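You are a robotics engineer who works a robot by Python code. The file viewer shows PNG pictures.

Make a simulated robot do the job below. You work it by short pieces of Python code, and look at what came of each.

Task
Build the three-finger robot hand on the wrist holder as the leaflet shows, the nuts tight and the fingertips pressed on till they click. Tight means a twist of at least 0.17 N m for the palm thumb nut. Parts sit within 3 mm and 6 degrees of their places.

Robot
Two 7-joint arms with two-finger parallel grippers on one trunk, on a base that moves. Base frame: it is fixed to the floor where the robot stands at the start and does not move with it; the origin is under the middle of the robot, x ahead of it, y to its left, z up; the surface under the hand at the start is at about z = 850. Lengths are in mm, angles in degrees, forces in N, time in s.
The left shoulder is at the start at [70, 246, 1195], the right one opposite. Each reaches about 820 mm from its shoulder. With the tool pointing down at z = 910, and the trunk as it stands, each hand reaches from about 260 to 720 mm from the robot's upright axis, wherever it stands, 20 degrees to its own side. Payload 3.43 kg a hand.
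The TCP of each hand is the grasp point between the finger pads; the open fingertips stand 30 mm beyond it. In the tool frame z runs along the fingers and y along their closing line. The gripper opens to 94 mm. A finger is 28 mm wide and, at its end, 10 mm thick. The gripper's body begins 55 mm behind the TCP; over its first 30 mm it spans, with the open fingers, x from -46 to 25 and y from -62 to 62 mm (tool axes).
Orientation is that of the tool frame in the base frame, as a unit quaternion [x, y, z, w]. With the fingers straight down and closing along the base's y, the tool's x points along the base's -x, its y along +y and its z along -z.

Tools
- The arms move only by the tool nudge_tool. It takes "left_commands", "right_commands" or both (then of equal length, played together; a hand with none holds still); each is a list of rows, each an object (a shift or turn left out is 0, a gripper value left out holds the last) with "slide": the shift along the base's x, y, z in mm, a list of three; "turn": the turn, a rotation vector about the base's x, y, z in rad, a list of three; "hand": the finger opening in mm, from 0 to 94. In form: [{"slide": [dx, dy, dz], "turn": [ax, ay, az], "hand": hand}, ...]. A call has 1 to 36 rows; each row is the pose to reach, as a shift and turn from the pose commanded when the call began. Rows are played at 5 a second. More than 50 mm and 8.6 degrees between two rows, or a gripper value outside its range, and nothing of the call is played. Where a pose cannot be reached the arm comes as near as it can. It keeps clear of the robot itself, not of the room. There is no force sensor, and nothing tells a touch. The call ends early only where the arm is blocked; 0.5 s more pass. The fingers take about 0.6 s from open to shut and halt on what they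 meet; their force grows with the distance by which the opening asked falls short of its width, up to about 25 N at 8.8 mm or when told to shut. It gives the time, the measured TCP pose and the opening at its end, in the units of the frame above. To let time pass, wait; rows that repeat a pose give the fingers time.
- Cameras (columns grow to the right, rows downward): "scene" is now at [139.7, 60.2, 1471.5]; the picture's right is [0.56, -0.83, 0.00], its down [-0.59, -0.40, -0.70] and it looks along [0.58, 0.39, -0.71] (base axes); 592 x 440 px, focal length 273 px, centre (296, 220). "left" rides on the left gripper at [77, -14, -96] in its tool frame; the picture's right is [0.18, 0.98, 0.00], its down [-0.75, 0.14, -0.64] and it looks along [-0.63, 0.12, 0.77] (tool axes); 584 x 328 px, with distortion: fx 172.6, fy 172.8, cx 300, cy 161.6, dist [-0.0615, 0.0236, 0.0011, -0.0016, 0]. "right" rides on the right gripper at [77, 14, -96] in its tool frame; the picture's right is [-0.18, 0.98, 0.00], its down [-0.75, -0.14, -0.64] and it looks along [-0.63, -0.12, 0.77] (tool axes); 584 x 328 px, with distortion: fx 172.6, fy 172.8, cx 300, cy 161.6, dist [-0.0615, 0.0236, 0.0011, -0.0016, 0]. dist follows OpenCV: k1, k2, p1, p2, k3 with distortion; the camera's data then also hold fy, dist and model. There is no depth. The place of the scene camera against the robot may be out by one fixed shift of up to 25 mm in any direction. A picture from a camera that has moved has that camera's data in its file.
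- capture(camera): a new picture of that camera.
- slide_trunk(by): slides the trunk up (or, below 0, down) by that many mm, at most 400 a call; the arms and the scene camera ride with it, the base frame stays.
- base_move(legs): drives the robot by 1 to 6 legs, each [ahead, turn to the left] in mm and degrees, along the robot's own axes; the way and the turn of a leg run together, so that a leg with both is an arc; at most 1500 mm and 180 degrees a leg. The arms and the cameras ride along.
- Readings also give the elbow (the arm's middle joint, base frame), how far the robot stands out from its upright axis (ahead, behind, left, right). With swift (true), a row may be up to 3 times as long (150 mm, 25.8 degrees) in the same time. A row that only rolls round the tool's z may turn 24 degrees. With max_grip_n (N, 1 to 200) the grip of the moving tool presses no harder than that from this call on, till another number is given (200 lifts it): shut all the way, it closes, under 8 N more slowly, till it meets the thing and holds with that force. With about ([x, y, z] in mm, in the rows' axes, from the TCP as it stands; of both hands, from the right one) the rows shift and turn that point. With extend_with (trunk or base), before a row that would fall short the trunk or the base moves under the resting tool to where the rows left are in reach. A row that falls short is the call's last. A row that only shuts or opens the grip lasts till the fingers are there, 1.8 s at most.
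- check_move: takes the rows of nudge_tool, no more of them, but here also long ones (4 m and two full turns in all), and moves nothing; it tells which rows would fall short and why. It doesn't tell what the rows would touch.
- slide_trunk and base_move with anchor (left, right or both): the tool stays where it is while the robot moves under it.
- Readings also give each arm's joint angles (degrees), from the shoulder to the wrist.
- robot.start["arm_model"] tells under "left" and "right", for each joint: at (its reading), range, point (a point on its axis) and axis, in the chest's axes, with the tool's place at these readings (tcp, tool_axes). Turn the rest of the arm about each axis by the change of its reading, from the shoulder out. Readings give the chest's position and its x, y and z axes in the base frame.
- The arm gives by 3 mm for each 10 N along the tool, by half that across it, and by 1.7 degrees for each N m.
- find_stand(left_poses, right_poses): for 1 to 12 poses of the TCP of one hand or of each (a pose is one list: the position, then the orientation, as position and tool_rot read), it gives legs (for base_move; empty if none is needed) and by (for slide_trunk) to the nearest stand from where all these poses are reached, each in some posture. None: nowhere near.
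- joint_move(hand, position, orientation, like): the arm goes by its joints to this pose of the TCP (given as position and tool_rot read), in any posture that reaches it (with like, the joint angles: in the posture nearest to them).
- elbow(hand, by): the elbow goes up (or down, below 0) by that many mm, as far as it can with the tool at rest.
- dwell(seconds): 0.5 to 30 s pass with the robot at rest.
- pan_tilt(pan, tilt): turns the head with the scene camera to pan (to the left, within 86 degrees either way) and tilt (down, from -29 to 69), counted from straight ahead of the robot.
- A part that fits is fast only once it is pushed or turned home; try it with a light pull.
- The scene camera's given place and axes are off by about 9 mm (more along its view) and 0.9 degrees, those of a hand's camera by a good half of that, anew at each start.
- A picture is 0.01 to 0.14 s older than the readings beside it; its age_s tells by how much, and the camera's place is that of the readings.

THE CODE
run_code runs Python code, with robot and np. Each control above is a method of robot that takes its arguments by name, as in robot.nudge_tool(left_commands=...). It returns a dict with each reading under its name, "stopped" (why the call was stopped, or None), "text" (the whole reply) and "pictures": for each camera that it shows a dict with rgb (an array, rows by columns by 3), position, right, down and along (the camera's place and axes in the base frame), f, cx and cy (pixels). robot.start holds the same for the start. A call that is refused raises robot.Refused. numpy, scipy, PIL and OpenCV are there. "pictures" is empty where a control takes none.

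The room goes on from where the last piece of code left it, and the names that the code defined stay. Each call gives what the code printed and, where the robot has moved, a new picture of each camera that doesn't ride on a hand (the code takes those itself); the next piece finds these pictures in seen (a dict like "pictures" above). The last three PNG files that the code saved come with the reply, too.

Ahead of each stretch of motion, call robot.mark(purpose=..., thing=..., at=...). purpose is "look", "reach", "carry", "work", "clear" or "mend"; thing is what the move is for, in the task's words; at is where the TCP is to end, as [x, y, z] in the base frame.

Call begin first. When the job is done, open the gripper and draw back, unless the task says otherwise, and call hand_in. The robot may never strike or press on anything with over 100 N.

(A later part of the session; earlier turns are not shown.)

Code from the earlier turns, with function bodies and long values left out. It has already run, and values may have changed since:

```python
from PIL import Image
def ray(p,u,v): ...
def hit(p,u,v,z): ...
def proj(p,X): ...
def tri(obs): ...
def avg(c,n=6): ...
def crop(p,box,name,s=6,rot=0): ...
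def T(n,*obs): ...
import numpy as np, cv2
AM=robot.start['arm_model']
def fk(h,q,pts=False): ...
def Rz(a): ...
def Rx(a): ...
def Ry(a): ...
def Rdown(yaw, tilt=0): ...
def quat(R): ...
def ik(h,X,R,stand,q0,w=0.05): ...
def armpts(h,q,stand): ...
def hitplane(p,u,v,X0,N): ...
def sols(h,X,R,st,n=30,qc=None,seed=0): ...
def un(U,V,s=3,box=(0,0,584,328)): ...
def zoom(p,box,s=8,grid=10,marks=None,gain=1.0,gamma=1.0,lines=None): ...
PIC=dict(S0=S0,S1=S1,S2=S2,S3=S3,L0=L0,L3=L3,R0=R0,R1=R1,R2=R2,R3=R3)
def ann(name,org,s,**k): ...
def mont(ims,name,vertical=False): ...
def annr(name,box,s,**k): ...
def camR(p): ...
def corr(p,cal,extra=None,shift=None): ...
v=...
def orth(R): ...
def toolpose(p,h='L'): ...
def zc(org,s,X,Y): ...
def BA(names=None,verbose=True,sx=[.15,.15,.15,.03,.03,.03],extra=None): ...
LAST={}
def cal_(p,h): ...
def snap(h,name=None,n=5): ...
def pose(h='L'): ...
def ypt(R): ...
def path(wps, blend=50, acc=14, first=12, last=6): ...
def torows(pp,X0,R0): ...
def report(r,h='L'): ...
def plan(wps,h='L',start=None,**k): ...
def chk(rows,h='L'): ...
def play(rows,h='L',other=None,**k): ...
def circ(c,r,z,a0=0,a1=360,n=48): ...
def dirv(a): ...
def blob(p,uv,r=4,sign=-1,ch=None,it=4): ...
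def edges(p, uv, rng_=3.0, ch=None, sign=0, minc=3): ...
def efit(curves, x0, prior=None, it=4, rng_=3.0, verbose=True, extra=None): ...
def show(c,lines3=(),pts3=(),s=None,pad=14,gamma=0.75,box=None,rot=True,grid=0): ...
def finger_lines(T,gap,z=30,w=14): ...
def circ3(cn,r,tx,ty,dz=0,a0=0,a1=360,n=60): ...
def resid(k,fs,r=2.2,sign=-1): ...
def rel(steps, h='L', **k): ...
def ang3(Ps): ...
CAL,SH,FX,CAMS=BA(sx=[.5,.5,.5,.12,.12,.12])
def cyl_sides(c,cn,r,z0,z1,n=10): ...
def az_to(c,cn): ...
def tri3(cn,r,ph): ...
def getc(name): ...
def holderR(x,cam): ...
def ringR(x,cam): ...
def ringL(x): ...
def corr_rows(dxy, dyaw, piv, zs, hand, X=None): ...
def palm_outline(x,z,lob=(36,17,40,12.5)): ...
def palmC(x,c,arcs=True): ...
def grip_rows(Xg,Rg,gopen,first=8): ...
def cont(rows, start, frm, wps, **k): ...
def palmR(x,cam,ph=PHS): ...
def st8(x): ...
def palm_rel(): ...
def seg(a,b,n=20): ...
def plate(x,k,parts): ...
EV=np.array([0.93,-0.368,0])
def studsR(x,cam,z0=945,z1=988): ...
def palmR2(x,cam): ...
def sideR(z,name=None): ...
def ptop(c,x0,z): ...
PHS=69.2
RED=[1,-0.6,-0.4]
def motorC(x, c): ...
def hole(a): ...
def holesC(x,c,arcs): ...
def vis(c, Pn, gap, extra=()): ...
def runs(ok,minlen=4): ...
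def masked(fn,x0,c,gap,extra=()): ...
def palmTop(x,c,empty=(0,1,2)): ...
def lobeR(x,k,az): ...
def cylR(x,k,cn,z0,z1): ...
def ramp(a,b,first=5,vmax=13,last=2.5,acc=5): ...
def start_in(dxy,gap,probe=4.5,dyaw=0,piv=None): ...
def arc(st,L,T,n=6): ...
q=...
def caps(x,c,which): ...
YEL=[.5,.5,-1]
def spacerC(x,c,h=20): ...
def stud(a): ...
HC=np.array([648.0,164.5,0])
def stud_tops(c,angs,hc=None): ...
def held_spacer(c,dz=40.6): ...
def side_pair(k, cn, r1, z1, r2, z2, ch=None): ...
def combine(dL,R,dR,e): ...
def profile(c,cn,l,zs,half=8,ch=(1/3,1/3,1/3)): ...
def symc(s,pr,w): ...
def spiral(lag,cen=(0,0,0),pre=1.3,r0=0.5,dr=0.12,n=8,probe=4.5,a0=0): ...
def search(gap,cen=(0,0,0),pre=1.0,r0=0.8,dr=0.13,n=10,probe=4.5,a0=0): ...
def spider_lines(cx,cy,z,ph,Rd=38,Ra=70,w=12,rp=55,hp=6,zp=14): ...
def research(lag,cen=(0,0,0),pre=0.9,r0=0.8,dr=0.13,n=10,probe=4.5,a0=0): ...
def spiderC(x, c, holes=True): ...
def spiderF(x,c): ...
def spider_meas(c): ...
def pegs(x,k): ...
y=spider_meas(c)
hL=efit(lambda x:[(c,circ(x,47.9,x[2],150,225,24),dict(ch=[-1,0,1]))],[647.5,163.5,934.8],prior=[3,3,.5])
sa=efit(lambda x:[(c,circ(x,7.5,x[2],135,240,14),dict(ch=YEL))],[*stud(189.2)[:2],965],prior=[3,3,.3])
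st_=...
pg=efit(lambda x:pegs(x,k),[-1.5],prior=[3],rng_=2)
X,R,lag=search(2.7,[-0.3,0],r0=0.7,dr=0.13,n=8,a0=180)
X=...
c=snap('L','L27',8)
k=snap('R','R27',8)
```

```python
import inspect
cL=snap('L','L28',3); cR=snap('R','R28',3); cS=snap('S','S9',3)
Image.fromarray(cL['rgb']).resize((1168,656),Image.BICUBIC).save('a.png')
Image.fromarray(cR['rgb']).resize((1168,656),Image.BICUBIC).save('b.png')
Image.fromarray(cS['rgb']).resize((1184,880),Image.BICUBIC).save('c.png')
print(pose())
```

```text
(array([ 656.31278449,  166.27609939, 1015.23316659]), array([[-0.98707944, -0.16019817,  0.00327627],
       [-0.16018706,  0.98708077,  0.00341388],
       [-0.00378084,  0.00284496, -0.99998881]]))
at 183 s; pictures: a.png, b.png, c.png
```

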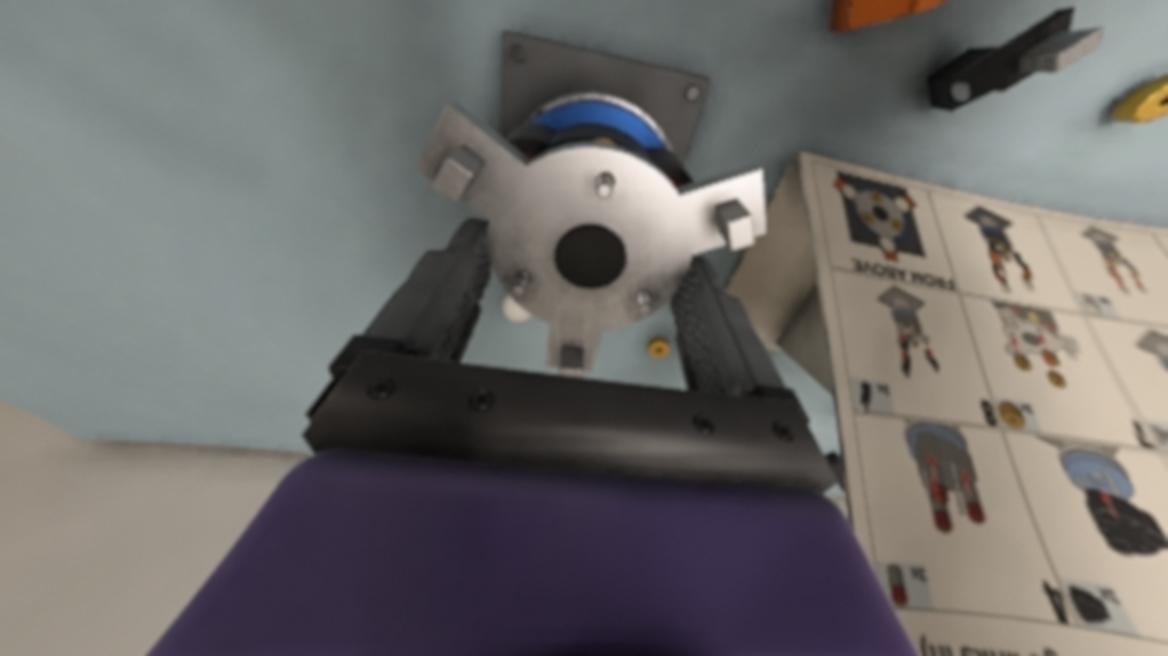

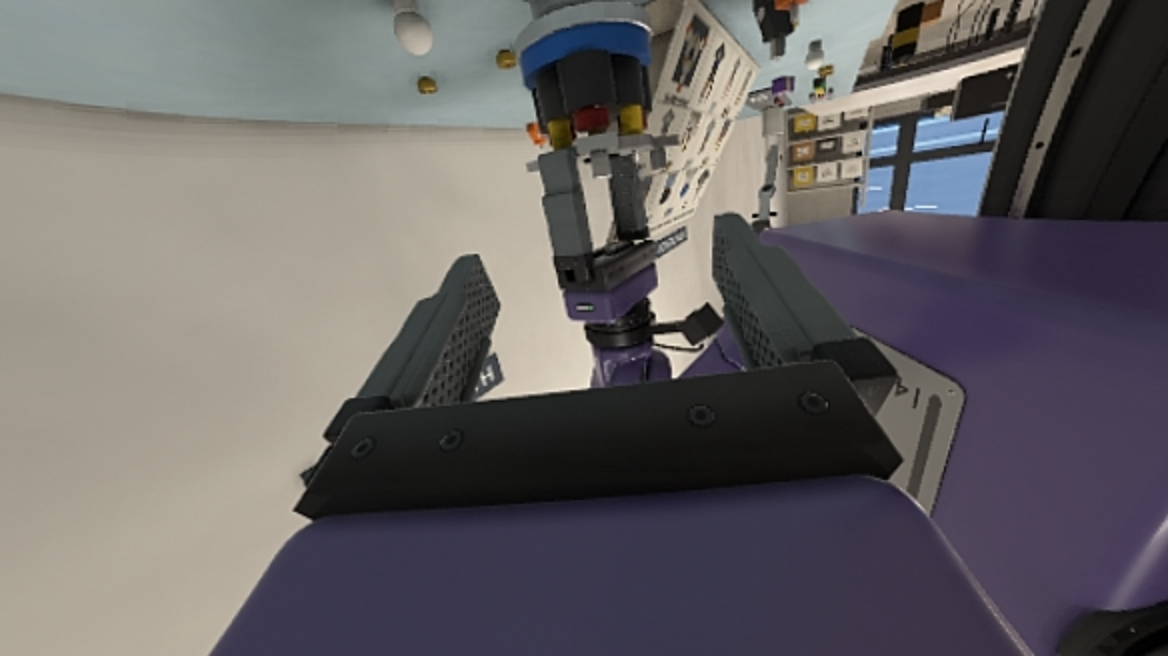

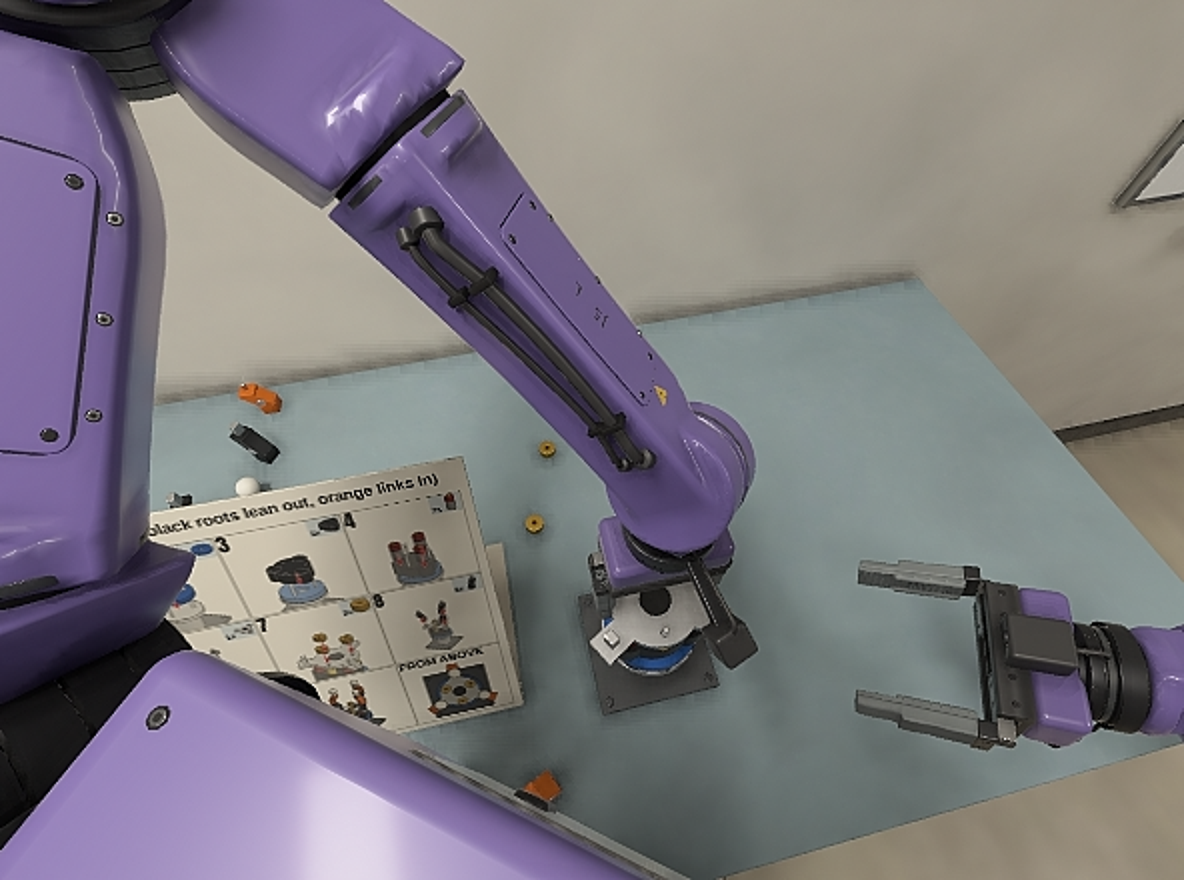

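```python
for n in PIC:
    c=getc(n)
    uv=proj(c,[FX['foot']])[0]; d=(FX['foot']-c['position'])@c['along']
    print(n,c['position'].round(0),uv.round(0),round(d))
```

```text
S0 [ 141.   61. 1449.] [340. 199.] 901
S1 [ 115.   -0. 1412.] [181.  70.] 765
S2 [ 275.  321. 1501.] [379. 243.] 784
S3 [ 475.  257. 1493.] [264. 266.] 698
L0 [ 373.  365. 1277.] [267. 169.] 578
L3 [ 832.  456. 1338.] [236.   9.] 357
R0 [ 351.   24. 1305.] [408. 158.] 585
R1 [ 346. -402. 1168.] [219. 118.] 799
R2 [ 683.  296. 1230.] [ 5999476. 16259880.] -18
R3 [ 480. -227. 1229.] [299.  77.] 661
L4 [ 977.  242. 1055.] [ 4059. -5315.] 66
L5 [ 941.  263. 1004.] [ 13438. -18857.] 40
S5 [ 475.  256. 1492.] [264. 266.] 697
R5 [ 481. -227. 1229.] [299.  78.] 661
Traceback (most recent call last):
  File "code96", line 2, in <module>
    c=getc(n)
KeyError: 'L6'
at 183 s; pictures: none, as the robot has not moved
```

```python
def G(n):
    try: return getc(n)
    except KeyError: return cal_(PIC[n],n[0])
for n in PIC:
    try: c=G(n)
    except Exception as e: print(n,'x'); continue
    uv=proj(c,[FX['foot']])[0]; d=(FX['foot']-c['position'])@c['along']
    if d>0 and 0<uv[0]<590 and 0<uv[1]<330: print(n,c['position'].round(0),uv.round(0),round(d))
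c=G('R28')
mont([show(c,box=(240,0,400,200),s=5),show(G('S9'),box=(200,210,400,380),s=5)],'a.png')
```

```text
S0 [ 141.   61. 1449.] [340. 199.] 901
S1 [ 115.   -0. 1412.] [181.  70.] 765
S2 [ 275.  321. 1501.] [379. 243.] 784
S3 [ 475.  257. 1493.] [264. 266.] 698
L0 [ 373.  365. 1277.] [267. 169.] 578
L3 [ 832.  456. 1338.] [236.   9.] 357
R0 [ 351.   24. 1305.] [408. 158.] 585
R1 [ 346. -402. 1168.] [219. 118.] 799
R3 [ 480. -227. 1229.] [299.  77.] 661
S5 [ 475.  256. 1492.] [264. 266.] 697
R5 [ 481. -227. 1229.] [299.  78.] 661
L7 [ 583.  216. 1153.] [381. 124.] 334
R7 [ 529. -117. 1014.] [267.  28.] 416
S7 [ 476.  256. 1493.] [264. 266.] 698
L8 [ 586.  215. 1058.] [408. 150.] 257
R8 [ 528. -117. 1014.] [266.  28.] 415
L10 [ 582.  145. 1155.] [348. 158.] 392
R10 [ 528. -117. 1014.] [266.  28.] 415
L11 [ 584.  145. 1078.] [356. 183.] 332
R11 [ 529. -118. 1013.] [267.  28.] 416
R12 [ 529. -118. 1013.] [267.  28.] 416
L12 [ 735.  258. 1044.] [379.  60.] 166
R13 [ 529. -118. 1013.] [267.  28.] 416
L13 [ 558.  152. 1137.] [406. 140.] 339
R14 [ 529. -118. 1013.] [267.  28.] 416
L14 [ 868.  662. 1045.] [198. 207.] 328
R15 [ 530. -118. 1013.] [267.  28.] 416
S8 [ 475.  310. 1496.] [331. 269.] 696
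L16 [ 371.  578. 1047.] [115. 212.] 339
L17 [ 571.  134. 1138.] [285. 176.] 402
R17 [ 535. -115. 1015.] [266.  28.] 412
L18 [ 790.  454. 1021.] [147.  38.] 135
L19 [ 592.  160. 1155.] [402. 121.] 331
R19 [ 531. -118. 1014.] [268.  28.] 415
L20 [ 773.  576. 1023.] [222. 195.] 267
L21 [ 584.  212. 1152.] [375. 130.] 340
R21 [ 531. -118. 1014.] [268.  28.] 415
L23 [ 500.  129. 1114.] [347. 138.] 414
R23 [ 531. -118. 1016.] [267.  27.] 415
L25 [ 579.  145. 1140.] [347. 163.] 383
R25 [ 531. -118. 1014.] [268.  28.] 415
L26 [ 579.  144. 1130.] [348. 166.] 376
R26 [ 531. -118. 1014.] [268.  28.] 415
L27 [ 580.  144. 1120.] [350. 169.] 367
R27 [ 531. -117. 1014.] [268.  28.] 415
L28 [ 580.  144. 1120.] [350. 169.] 367
R28 [ 531. -117. 1014.] [268.  28.] 415
S9 [ 483.  227. 1496.] [251. 271.] 696
at 183 s; pictures: a.png
```

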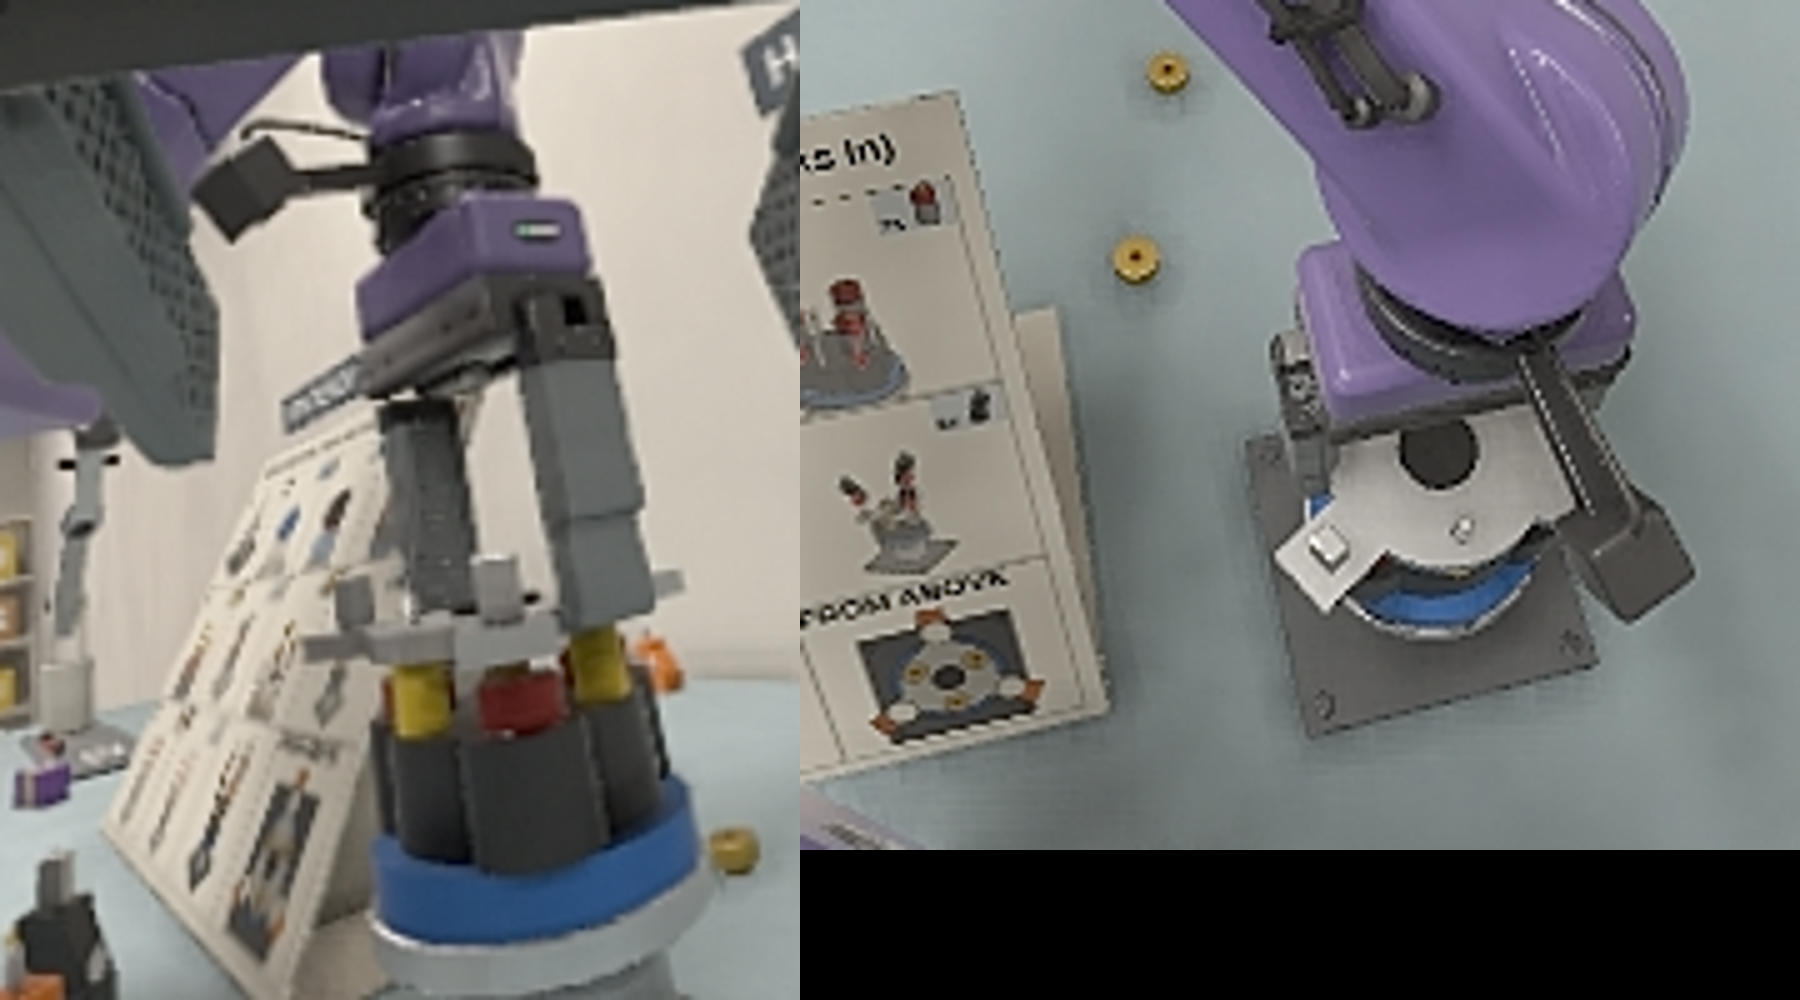

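```python
ims=[Image.fromarray(G(n)['rgb']).rotate(180).resize((876,492),Image.BICUBIC) for n in ['L12','L18','L14','L20']]
mont(ims[:2],'t1.png'); mont(ims[2:],'t2.png'); mont([Image.open('t1.png'),Image.open('t2.png')],'a.png',True)
ims=[Image.fromarray(G(n)['rgb']).rotate(180).resize((876,492),Image.BICUBIC) for n in ['L3','L8','L4','L22']]
mont(ims[:2],'t1.png'); mont(ims[2:],'t2.png'); mont([Image.open('t1.png'),Image.open('t2.png')],'b.png',True)
import os; os.remove('t1.png'); os.remove('t2.png')
```

```text
at 183 s; pictures: a.png, b.png
```

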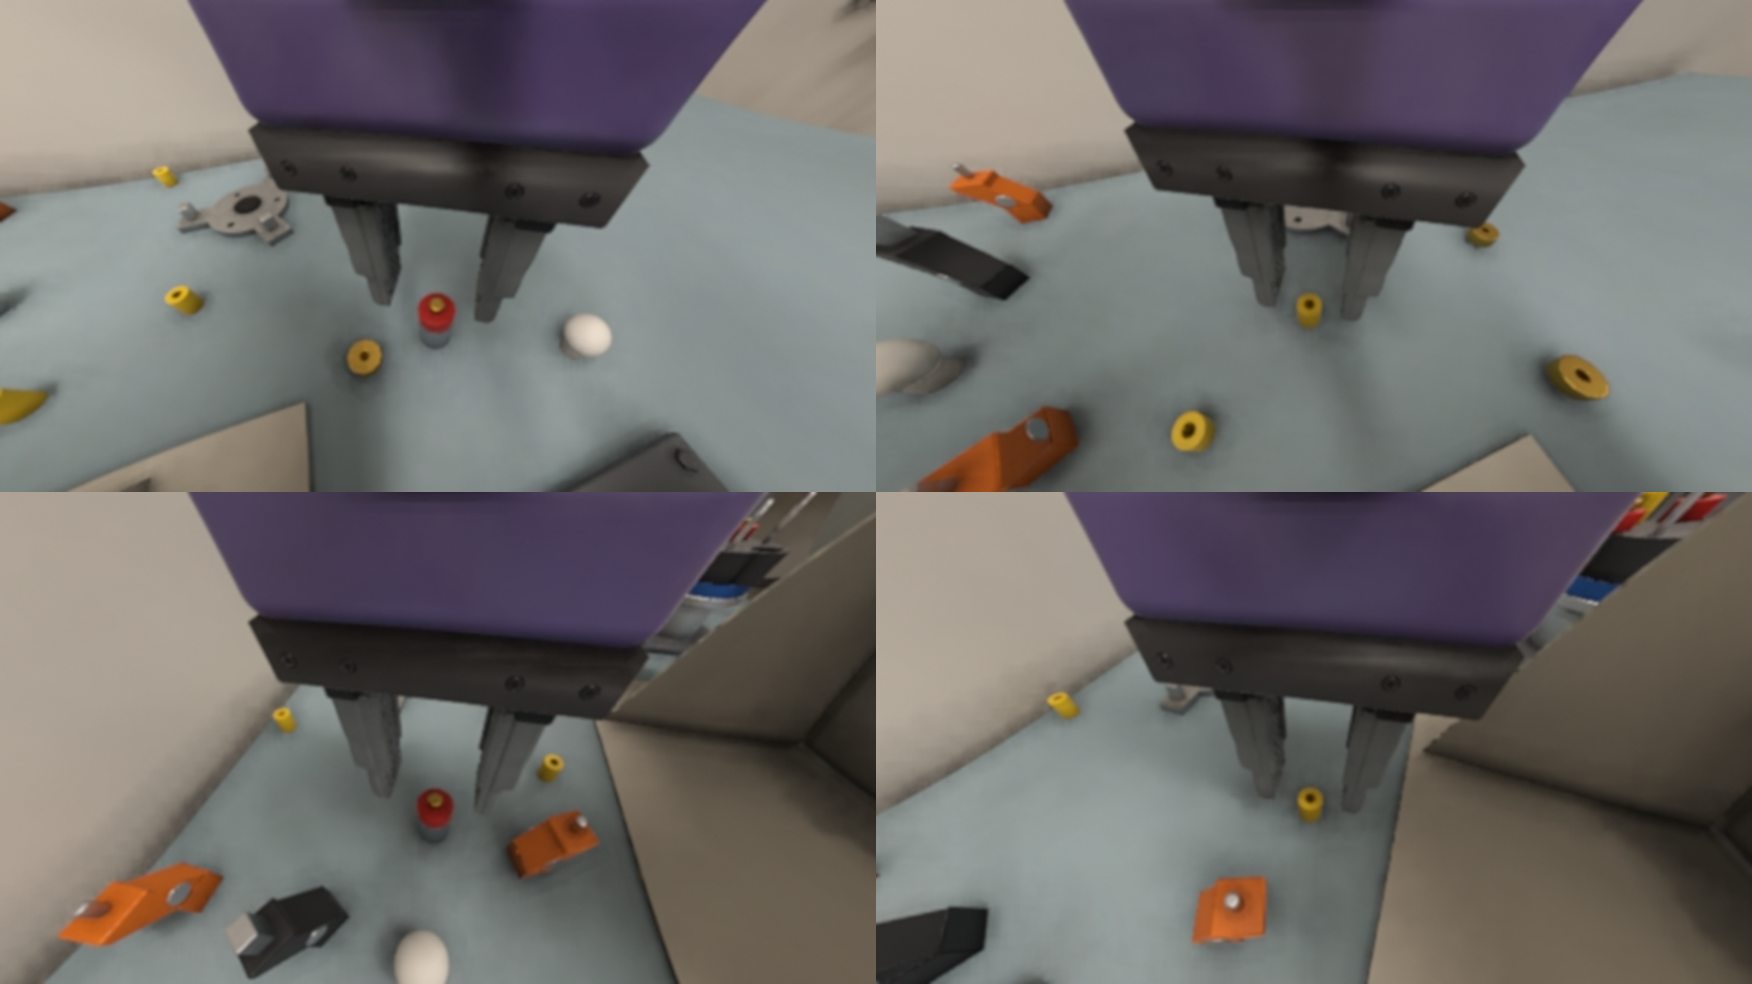

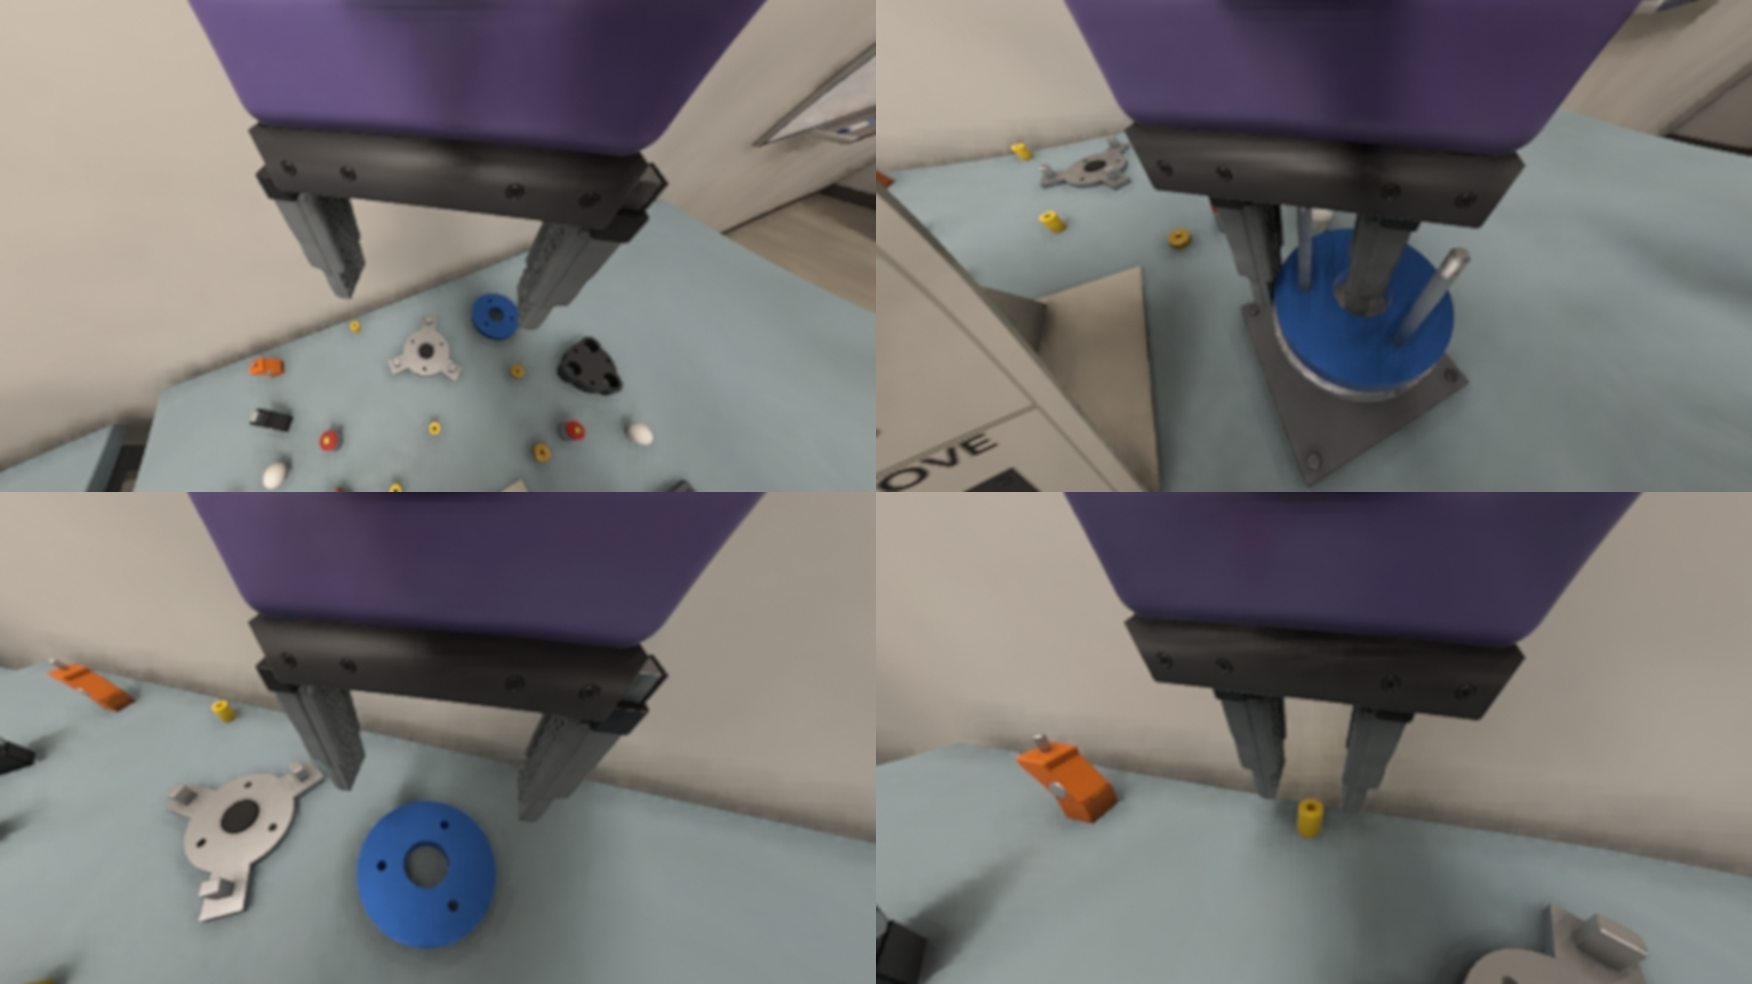

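```python
r=LAST['r']
print(r.keys()); print(r['text'])
am=robot.start['arm_model']['left']; print(am)
import dis
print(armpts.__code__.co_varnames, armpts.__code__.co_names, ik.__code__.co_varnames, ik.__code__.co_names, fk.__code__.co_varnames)
dis.dis(armpts)
```

```text
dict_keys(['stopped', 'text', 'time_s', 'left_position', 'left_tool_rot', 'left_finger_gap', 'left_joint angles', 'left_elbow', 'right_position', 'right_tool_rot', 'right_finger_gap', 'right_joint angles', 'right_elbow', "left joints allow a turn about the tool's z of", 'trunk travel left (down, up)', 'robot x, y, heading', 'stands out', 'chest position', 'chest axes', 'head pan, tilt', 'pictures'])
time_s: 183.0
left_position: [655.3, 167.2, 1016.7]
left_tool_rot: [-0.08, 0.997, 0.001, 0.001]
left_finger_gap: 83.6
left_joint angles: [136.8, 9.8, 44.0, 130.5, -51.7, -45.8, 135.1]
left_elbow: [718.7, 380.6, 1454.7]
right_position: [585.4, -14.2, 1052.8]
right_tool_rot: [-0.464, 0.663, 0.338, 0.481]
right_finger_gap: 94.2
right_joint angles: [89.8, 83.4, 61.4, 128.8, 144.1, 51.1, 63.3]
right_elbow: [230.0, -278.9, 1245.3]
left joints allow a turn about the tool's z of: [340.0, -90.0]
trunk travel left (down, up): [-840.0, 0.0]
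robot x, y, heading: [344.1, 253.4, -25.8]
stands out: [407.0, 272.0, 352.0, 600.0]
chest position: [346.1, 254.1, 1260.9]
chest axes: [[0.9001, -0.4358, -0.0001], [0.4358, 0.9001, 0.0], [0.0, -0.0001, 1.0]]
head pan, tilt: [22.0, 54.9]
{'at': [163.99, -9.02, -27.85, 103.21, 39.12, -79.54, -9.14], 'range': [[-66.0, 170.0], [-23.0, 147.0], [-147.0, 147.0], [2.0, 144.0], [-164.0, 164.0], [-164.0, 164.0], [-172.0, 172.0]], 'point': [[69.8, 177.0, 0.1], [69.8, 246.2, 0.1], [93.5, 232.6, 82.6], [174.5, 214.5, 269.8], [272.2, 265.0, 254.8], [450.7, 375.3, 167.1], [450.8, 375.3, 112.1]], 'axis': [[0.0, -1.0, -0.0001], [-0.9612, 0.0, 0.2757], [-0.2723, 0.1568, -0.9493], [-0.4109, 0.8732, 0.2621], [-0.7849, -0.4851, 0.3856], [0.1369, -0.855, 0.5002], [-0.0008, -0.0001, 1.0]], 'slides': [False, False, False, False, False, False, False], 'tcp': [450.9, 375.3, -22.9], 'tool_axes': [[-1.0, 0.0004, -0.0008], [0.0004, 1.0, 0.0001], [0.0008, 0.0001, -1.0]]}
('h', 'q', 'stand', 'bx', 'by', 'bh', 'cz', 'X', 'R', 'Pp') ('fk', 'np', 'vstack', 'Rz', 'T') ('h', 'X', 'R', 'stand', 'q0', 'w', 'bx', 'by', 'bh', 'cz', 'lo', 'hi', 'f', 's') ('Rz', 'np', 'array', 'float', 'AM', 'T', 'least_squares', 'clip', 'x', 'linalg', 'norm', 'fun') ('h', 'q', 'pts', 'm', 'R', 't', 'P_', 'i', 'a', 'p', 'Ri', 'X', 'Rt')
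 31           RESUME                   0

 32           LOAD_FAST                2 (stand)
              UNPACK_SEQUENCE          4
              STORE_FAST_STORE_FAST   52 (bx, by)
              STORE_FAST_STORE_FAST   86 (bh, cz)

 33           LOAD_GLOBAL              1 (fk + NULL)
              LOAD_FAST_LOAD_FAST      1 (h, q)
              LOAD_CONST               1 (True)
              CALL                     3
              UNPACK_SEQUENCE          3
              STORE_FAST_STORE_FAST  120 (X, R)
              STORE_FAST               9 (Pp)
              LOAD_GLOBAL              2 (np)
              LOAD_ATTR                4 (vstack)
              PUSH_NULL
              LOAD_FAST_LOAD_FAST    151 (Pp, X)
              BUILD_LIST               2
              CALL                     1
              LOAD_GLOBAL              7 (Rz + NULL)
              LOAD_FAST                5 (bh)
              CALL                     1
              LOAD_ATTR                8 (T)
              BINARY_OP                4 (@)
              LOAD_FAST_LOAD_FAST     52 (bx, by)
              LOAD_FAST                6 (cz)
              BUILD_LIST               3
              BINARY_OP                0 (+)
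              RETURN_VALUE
at 183 s; pictures: none, as the robot has not moved
```

```python
c=G('S9'); r=LAST['r']
st=(*r['robot x, y, heading'],r['chest position'][2])
q=np.array(r['left_joint angles']); Pp=armpts('L',q,st); print(Pp.round(0))
W=Pp[5]; E=Pp[3]
def ring_(cn,ax,r_,n=40):
    ax=ax/np.linalg.norm(ax); a=np.cross(ax,[0.3,0.1,1]); a/=np.linalg.norm(a); b=np.cross(ax,a); t=np.linspace(0,2*np.pi,n)
    return cn+r_*(np.outer(np.cos(t),a)+np.outer(np.sin(t),b))
fa=(Pp[4]-W)/np.linalg.norm(Pp[4]-W)
v=W-c['position']
L=[ring_(W,v,45),ring_(W,v,55),seg(W,Pp[4])]+[ring_(W+fa*d,v,30) for d in (50,100,150)]
show(c,L,[W],box=(200,100,400,340),s=4).save('a.png')
X=np.array([798,290,885.]); 
for yaw in (9,40,80,-30):
    print(yaw,ik('L',X,Rdown(yaw),st,q))
```

```text
Traceback (most recent call last):
  File "code100", line 3, in <module>
    q=np.array(r['left_joint angles']); Pp=armpts('L',q,st); print(Pp.round(0))
                                           ~~~~~~^^^^^^^^^^
KeyError: 'L'
at 183 s; pictures: none, as the robot has not moved
```

```python
print(AM.keys())
Pp=armpts('left',q,st); print(Pp.round(0))
W=Pp[5]; E=Pp[3]
def ring_(cn,ax,r_,n=40):
    ax=ax/np.linalg.norm(ax); a=np.cross(ax,[0.3,0.1,1]); a/=np.linalg.norm(a); b=np.cross(ax,a); t=np.linspace(0,2*np.pi,n)
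    return cn+r_*(np.outer(np.cos(t),a)+np.outer(np.sin(t),b))
fa=(Pp[4]-W)/np.linalg.norm(Pp[4]-W)
v=W-c['position']
L=[ring_(W,v,45),ring_(W,v,55),seg(W,Pp[4])]+[ring_(W+fa*d,v,30) for d in (50,100,150)]
show(c,L,[W],box=(200,100,400,340),s=4).save('a.png')
X=np.array([798,290,885.]); 
for yaw in (9,40,80,-30):
    print(yaw,ik('left',X,Rdown(yaw),st,q))
```

```text
dict_keys(['left', 'right'])
[[ 484.  382. 1261.]
 [ 514.  445. 1261.]
 [ 573.  433. 1323.]
 [ 719.  378. 1457.]
 [ 712.  296. 1382.]
 [ 654.  165. 1206.]
 [ 654.  165. 1151.]
 [ 654.  165. 1016.]]
9 (array([119.78660269,  28.69095997,  17.91440707, 118.2768327 ,
       -78.01824983, -34.37289594, 113.6586247 ]), np.float64(0.0513119877246266))
40 (array([121.83210216,  22.20500822,  13.89145204, 118.26563674,
       -74.06451276, -27.46615121, 141.360674  ]), np.float64(0.08530160123567093))
80 (array([124.7244981 ,   5.46545268,   5.22869497, 118.27174266,
       -45.42876992, -11.46526811, 155.03882984]), np.float64(0.09081966846630185))
-30 (array([118.11555978,  32.77589451,  20.78667282, 118.28800425,
       -79.90323511, -38.85438372,  76.14251911]), np.float64(0.09902449027611272))
at 183 s; pictures: a.png
```

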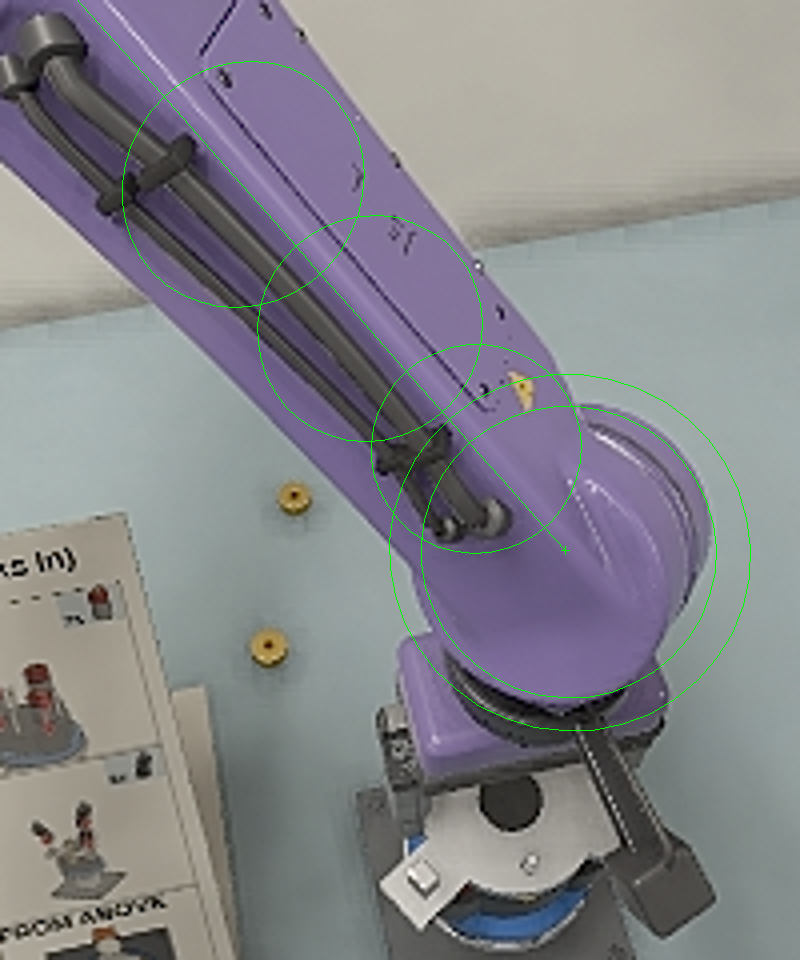

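```python
def board_pts():
    a,b,c_,d=FX['lbr'],FX['lbl'],FX['ltl'],FX['ltr']
    s,t=np.meshgrid(np.linspace(0,1,60),np.linspace(0,1,40)); s=s.ravel()[:,None]; t=t.ravel()[:,None]
    return (1-t)*((1-s)*a+s*b)+t*((1-s)*d+s*c_)
BP=board_pts()
def segd(Pn,a,b):
    t=np.clip((Pn-a)@(b-a)/((b-a)@(b-a)),0,1); return np.linalg.norm(Pn-a-t[:,None]*(b-a),axis=1).min()
def clear(q,st):
    Pp=armpts('left',q,st); X,Rt=fk('left',q)[:2]; Rt=Rz(st[2])@Rt
    cam=Pp[7]+Rt@[77,-14,-96]
    return dict(fore=round(segd(BP,Pp[5],Pp[4])),wrist=round(segd(BP,Pp[5],Pp[6])),upper=round(segd(BP,Pp[1],Pp[3])),cam=round(np.linalg.norm(BP-cam,axis=1).min()),elbow=Pp[3].round(0))
for yaw in (9,40):
  for q0 in ([120,29,18,118,-78,-34,114],[130,10,10,118,-50,-20,110],[135,-5,5,118,-20,-10,90],[110,50,30,118,-90,-50,110]):
    qq,e=ik('left',X,Rdown(yaw),st,np.array(q0,float)); print(yaw,qq.round(0),round(e,2),clear(qq,st))
print(clear(q,st))
```

```text
9 [120.  29.  18. 118. -78. -34. 114.] 0.0 {'fore': 65, 'wrist': 82, 'upper': 206, 'cam': 76, 'elbow': array([ 786.,  459., 1365.])}
9 [124.  11.   8. 118. -61. -16.  99.] 0.02 {'fore': 65, 'wrist': 82, 'upper': 224, 'cam': 76, 'elbow': array([ 764.,  382., 1396.])}
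9 [125.   3.   4. 118. -34. -10.  73.] 0.03 {'fore': 65, 'wrist': 82, 'upper': 230, 'cam': 76, 'elbow': array([ 748.,  346., 1402.])}
9 [110.  45.  32. 118. -84. -53. 118.] 0.01 {'fore': 65, 'wrist': 82, 'upper': 177, 'cam': 76, 'elbow': array([ 788.,  527., 1313.])}
40 [122.  23.  14. 118. -75. -29. 142.] 0.07 {'fore': 65, 'wrist': 82, 'upper': 213, 'cam': 116, 'elbow': array([ 781.,  435., 1377.])}
40 [125.   6.   5. 118. -47. -12. 117.] 0.03 {'fore': 65, 'wrist': 82, 'upper': 228, 'cam': 116, 'elbow': array([ 754.,  358., 1401.])}
40 [125.   0.   3. 118. -19.  -8.  90.] 0.01 {'fore': 65, 'wrist': 82, 'upper': 232, 'cam': 116, 'elbow': array([ 743.,  335., 1403.])}
40 [111.  44.  31. 118. -84. -52. 149.] 0.06 {'fore': 65, 'wrist': 82, 'upper': 180, 'cam': 116, 'elbow': array([ 789.,  522., 1317.])}
{'fore': 196, 'wrist': 182, 'upper': 244, 'cam': 223, 'elbow': array([ 719.,  378., 1457.])}
at 183 s; pictures: none, as the robot has not moved
```

```python
from scipy.spatial.transform import Rotation as Rot
def stand_now():
    r=LAST['r']; return (*r['robot x, y, heading'],r['chest position'][2])
def sweep(rows,start=None,every=2):
    X0,R0_=pose() if start is None else start; qq=np.array(LAST['r']['left_joint angles']); st=stand_now(); out=[]
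    for i,w in enumerate(rows):
        X=X0+np.array(w.get('slide',[0,0,0])); R=Rot.from_rotvec(w.get('turn',[0,0,0])).as_matrix()@R0_
        qq,e=ik('left',X,R,st,qq)
        if i%every==0 or i==len(rows)-1: print(i,X.round(0),round(w.get('hand',-1)),qq.round(0),round(e,1),clear(qq,st))
X0,R0_=pose()
N2=np.array([797.8,289.8])
rows=[dict(slide=[0,0,-0.8],hand=0),dict(slide=[0,0,-0.8],hand=94)]
rows=cont(rows,(X0,R0_),(X0+[0,0,-0.8],R0_,94),[(X0+[0,0,38],R0_,94,22,14),(np.array([752,222,1052.]),Rdown(9),60,42,40),(np.r_[N2,955],Rdown(9),42,36,20),(np.r_[N2,918],Rdown(9),40,20)],first=8,last=6)
sweep(rows); chk(rows)
```

```text
0 [ 656.  166. 1014.] 0 [137.  10.  44. 130. -52. -46. 135.] 0.0 {'fore': 194, 'wrist': 179, 'upper': 244, 'cam': 221, 'elbow': array([ 720.,  379., 1456.])}
2 [ 656.  166. 1028.] 94 [138.  12.  45. 131. -49. -48. 134.] 0.0 {'fore': 201, 'wrist': 183, 'upper': 245, 'cam': 225, 'elbow': array([ 718.,  388., 1461.])}
4 [ 672.  175. 1053.] 88 [141.  18.  45. 132. -45. -53. 130.] 0.0 {'fore': 204, 'wrist': 178, 'upper': 245, 'cam': 219, 'elbow': array([ 719.,  421., 1467.])}
6 [ 734.  213. 1050.] 66 [141.  28.  36. 130. -48. -57. 120.] 0.0 {'fore': 166, 'wrist': 131, 'upper': 240, 'cam': 159, 'elbow': array([ 733.,  474., 1450.])}
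8 [ 770.  248. 1014.] 53 [138.  34.  29. 128. -56. -54. 115.] 0.0 {'fore': 121, 'wrist': 90, 'upper': 233, 'cam': 105, 'elbow': array([ 747.,  498., 1427.])}
10 [793. 282. 965.] 44 [132.  38.  23. 126. -67. -49. 111.] 0.0 {'fore': 80, 'wrist': 71, 'upper': 222, 'cam': 65, 'elbow': array([ 762.,  511., 1399.])}
12 [798. 290. 929.] 41 [126.  37.  21. 123. -73. -45. 112.] 0.0 {'fore': 68, 'wrist': 71, 'upper': 213, 'cam': 64, 'elbow': array([ 774.,  502., 1379.])}
13 [798. 290. 918.] 40 [124.  36.  21. 122. -75. -44. 113.] 0.0 {'fore': 66, 'wrist': 71, 'upper': 210, 'cam': 67, 'elbow': array([ 778.,  496., 1372.])}
14 rows: every row is in reach
at 183 s; pictures: scene
```

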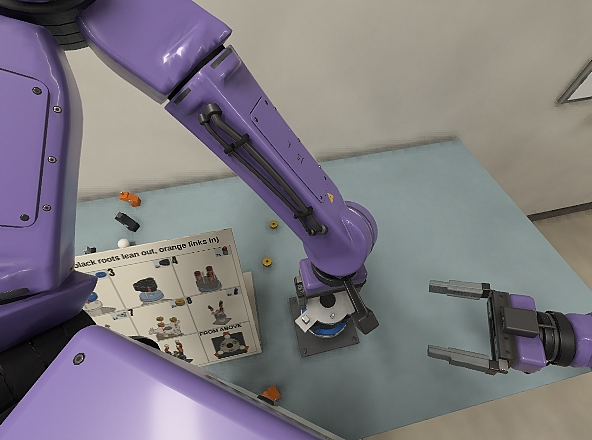

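```python
def boxd(Pn,X,R,lo,hi):
    Pt=(Pn-X)@R; return np.linalg.norm(np.maximum(0,np.maximum(np.array(lo)-Pt,Pt-np.array(hi))),axis=1).min()
def clear(q,st):
    Pp=armpts('left',q,st); X,Rt=fk('left',q)[:2]; Rt=Rz(st[2])@Rt
    cam=Pp[7]+Rt@[77,-14,-96]
    return dict(fore=round(segd(BP,Pp[5],Pp[4]))-44,wrist=round(segd(BP,Pp[5],Pp[6]))-47,body=round(boxd(BP,Pp[7],Rt,(-46,-62,-100),(25,62,-55))),cam=round(np.linalg.norm(BP-cam,axis=1).min())-27,ez=round(Pp[3][2]))
rows=[dict(slide=[0,0,-0.8],hand=0),dict(slide=[0,0,-0.8],hand=94)]
rows=cont(rows,(X0,R0_),(X0+[0,0,-0.8],R0_,94),[(X0+[0,0,38],R0_,94,20,14),(np.array([775,215,1052.]),Rdown(9),60,42,40),(np.r_[N2+[2,-4],958],Rdown(9),42,36,20),(np.r_[N2,918],Rdown(9),40,20)],first=8,last=6)
sweep(rows,every=1)
robot.mark(purpose='clear',thing='grey plate',at=[656,166,1053])
```

```text
0 [ 656.  166. 1014.] 0 [137.  10.  44. 130. -52. -46. 135.] 0.0 {'fore': 150, 'wrist': 132, 'body': 86, 'cam': 194, 'ez': 1456}
1 [ 656.  166. 1014.] 94 [137.  10.  44. 130. -52. -46. 135.] 0.0 {'fore': 150, 'wrist': 132, 'body': 86, 'cam': 194, 'ez': 1456}
2 [ 656.  166. 1029.] 94 [138.  12.  45. 131. -49. -48. 134.] 0.0 {'fore': 157, 'wrist': 137, 'body': 89, 'cam': 199, 'ez': 1461}
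3 [ 658.  167. 1047.] 94 [140.  14.  46. 131. -46. -51. 133.] 0.0 {'fore': 167, 'wrist': 141, 'body': 92, 'cam': 204, 'ez': 1467}
4 [ 673.  173. 1053.] 89 [141.  17.  45. 131. -45. -53. 130.] 0.0 {'fore': 162, 'wrist': 132, 'body': 84, 'cam': 194, 'ez': 1466}
5 [ 706.  187. 1053.] 80 [140.  22.  41. 130. -46. -56. 125.] 0.0 {'fore': 144, 'wrist': 111, 'body': 70, 'cam': 167, 'ez': 1458}
6 [ 743.  202. 1052.] 69 [140.  27.  38. 127. -46. -58. 119.] 0.0 {'fore': 131, 'wrist': 94, 'body': 60, 'cam': 138, 'ez': 1447}
7 [ 770.  219. 1042.] 59 [138.  31.  34. 125. -49. -59. 115.] 0.0 {'fore': 116, 'wrist': 79, 'body': 47, 'cam': 111, 'ez': 1436}
8 [ 783.  238. 1021.] 54 [137.  34.  31. 125. -54. -57. 113.] 0.0 {'fore': 92, 'wrist': 59, 'body': 32, 'cam': 86, 'ez': 1425}
9 [790. 259. 994.] 49 [134.  36.  27. 125. -60. -53. 112.] 0.0 {'fore': 64, 'wrist': 39, 'body': 30, 'cam': 62, 'ez': 1411}
10 [797. 278. 968.] 44 [132.  38.  24. 125. -65. -50. 111.] 0.0 {'fore': 43, 'wrist': 30, 'body': 48, 'cam': 43, 'ez': 1398}
11 [799. 286. 949.] 42 [129.  38.  22. 124. -69. -48. 111.] 0.0 {'fore': 32, 'wrist': 27, 'body': 61, 'cam': 38, 'ez': 1388}
12 [798. 289. 930.] 41 [126.  37.  22. 123. -73. -46. 112.] 0.0 {'fore': 25, 'wrist': 25, 'body': 70, 'cam': 38, 'ez': 1378}
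13 [798. 290. 918.] 40 [124.  36.  22. 122. -75. -44. 113.] 0.0 {'fore': 22, 'wrist': 24, 'body': 76, 'cam': 40, 'ez': 1371}
at 183 s; pictures: none, as the robot has not moved
```

```python
robot.mark(purpose='reach',thing='gold thumb nut (after letting go of the grey plate)',at=[798,290,918])
X,R=play(rows)
c=snap('L','L29',3); k=snap('R','R29',3)
print(clear(np.array(LAST['r']['left_joint angles']),stand_now()))
mont([show(c,[circ(c,12,863) if False else np.c_[N2+12*np.c_[np.cos(np.linspace(0,6.29,40)),np.sin(np.linspace(0,6.29,40))],np.full(40,863)]]+finger_lines(c['T'],40),box=(240,80,380,220),s=6),show(k,box=(230,10,370,150),s=6)],'a.png')
```

```text
t 186.8 stopped None | TCP [797.12 287.56 916.57] (9.29, [0.03, -0.17]) gap 40.0 | q [123.4, 36.1, 22.0, 122.1, -75.9, -43.8, 114.4] elbow [776.6, 498.1, 1368.4] chest [346.1, 254.0, 1261.1]
{'fore': 20, 'wrist': 23, 'body': 73, 'cam': 40, 'ez': 1371}
at 187 s; pictures: scene, a.png
```

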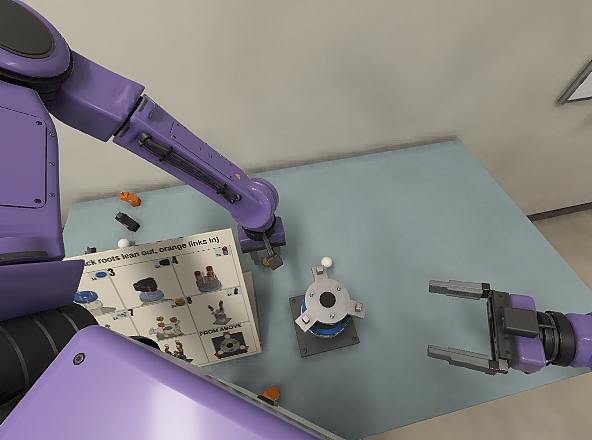

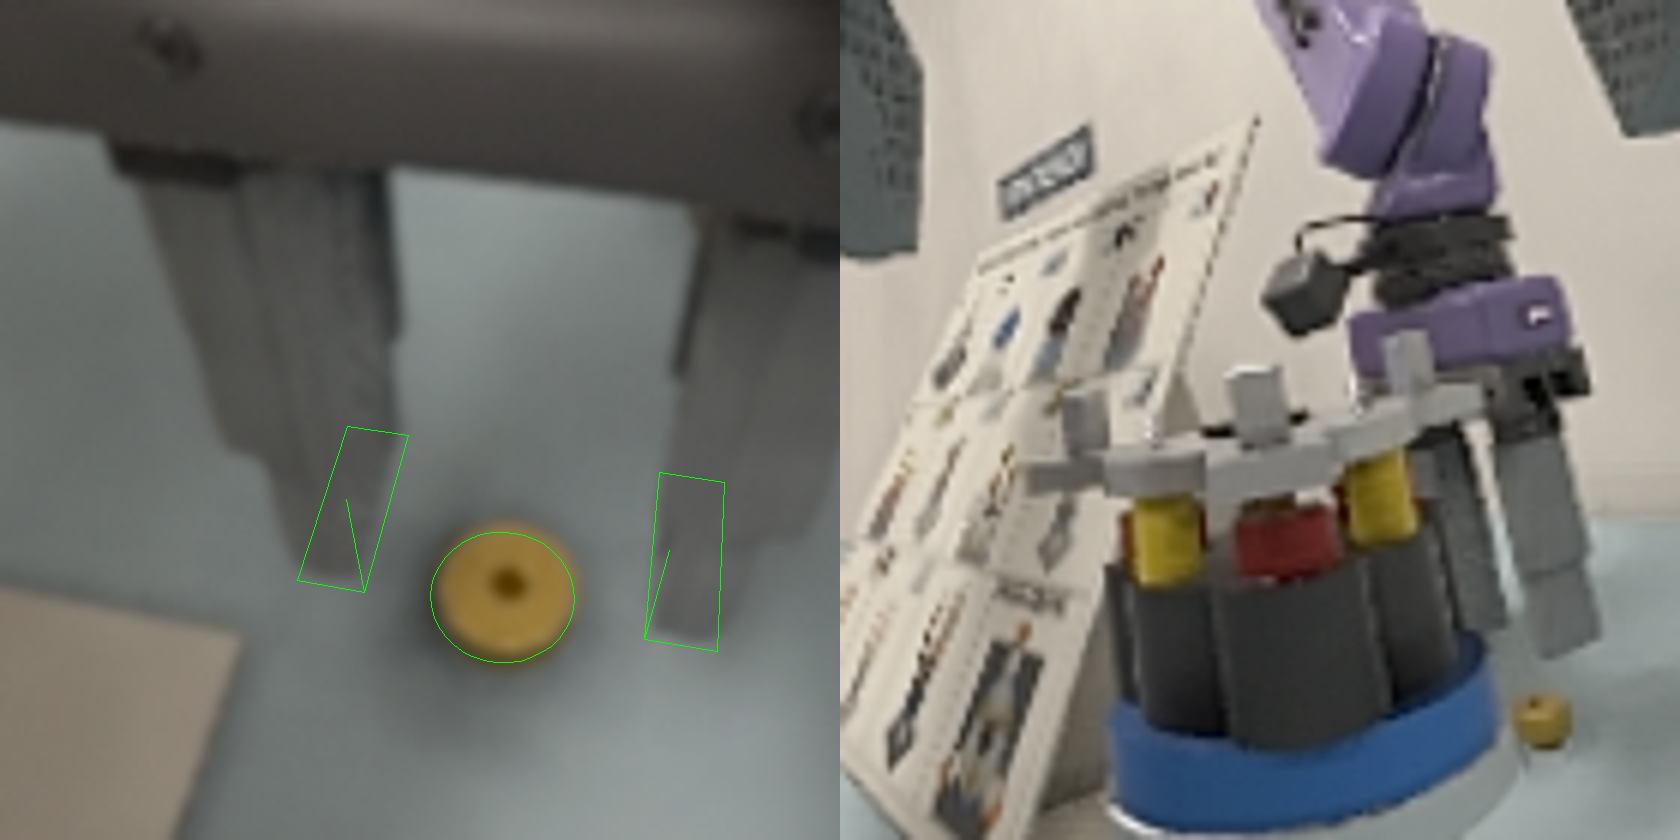

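```python
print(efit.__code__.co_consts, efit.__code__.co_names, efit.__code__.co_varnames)
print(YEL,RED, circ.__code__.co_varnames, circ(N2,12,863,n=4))
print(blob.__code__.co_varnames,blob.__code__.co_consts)
def nutfn(c,x,z0):
    cn=x[:2]; a=az_to(c,cn)
    return [(c,circ(cn,x[2],z0+x[3],a-80,a+80,24),{}),(c,circ(cn,x[2],z0,a+180-60,a+180+60,16),{})]
print(az_to(c,N2), c['position'])
uv=blob(c,proj(c,[[800,290,863]])[0],r=3); print(uv,[hit(c,*uv[:2],z).round(1) for z in (861,863,865)])
for n in ('L12','L18'):
    cc=G(n); u=proj(cc,[[798,290,863]])[0]; print(u)
mont([show(G(n),box=(*(proj(G(n),[[798,290,858]])[0]-25),*(proj(G(n),[[798,290,858]])[0]+25)),s=10) for n in ('L29','L12','L18','R29')],'a.png')
```

```text
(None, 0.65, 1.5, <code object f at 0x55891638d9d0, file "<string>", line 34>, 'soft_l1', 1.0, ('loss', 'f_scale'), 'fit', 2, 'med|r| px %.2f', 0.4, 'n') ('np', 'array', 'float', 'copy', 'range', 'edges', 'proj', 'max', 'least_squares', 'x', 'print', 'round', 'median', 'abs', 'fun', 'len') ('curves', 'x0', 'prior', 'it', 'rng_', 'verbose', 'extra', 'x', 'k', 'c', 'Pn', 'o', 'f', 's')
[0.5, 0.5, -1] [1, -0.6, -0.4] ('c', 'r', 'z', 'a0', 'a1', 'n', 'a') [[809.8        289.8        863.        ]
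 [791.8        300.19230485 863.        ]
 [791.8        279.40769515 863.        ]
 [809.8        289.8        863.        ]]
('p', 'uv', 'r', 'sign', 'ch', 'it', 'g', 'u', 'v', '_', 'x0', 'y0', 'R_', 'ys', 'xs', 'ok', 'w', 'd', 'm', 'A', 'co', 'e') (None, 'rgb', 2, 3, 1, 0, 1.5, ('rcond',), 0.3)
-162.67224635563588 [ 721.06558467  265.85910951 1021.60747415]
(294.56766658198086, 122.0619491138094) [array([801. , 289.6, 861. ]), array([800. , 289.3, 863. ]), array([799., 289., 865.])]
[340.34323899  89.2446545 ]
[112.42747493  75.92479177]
at 187 s; pictures: a.png
```

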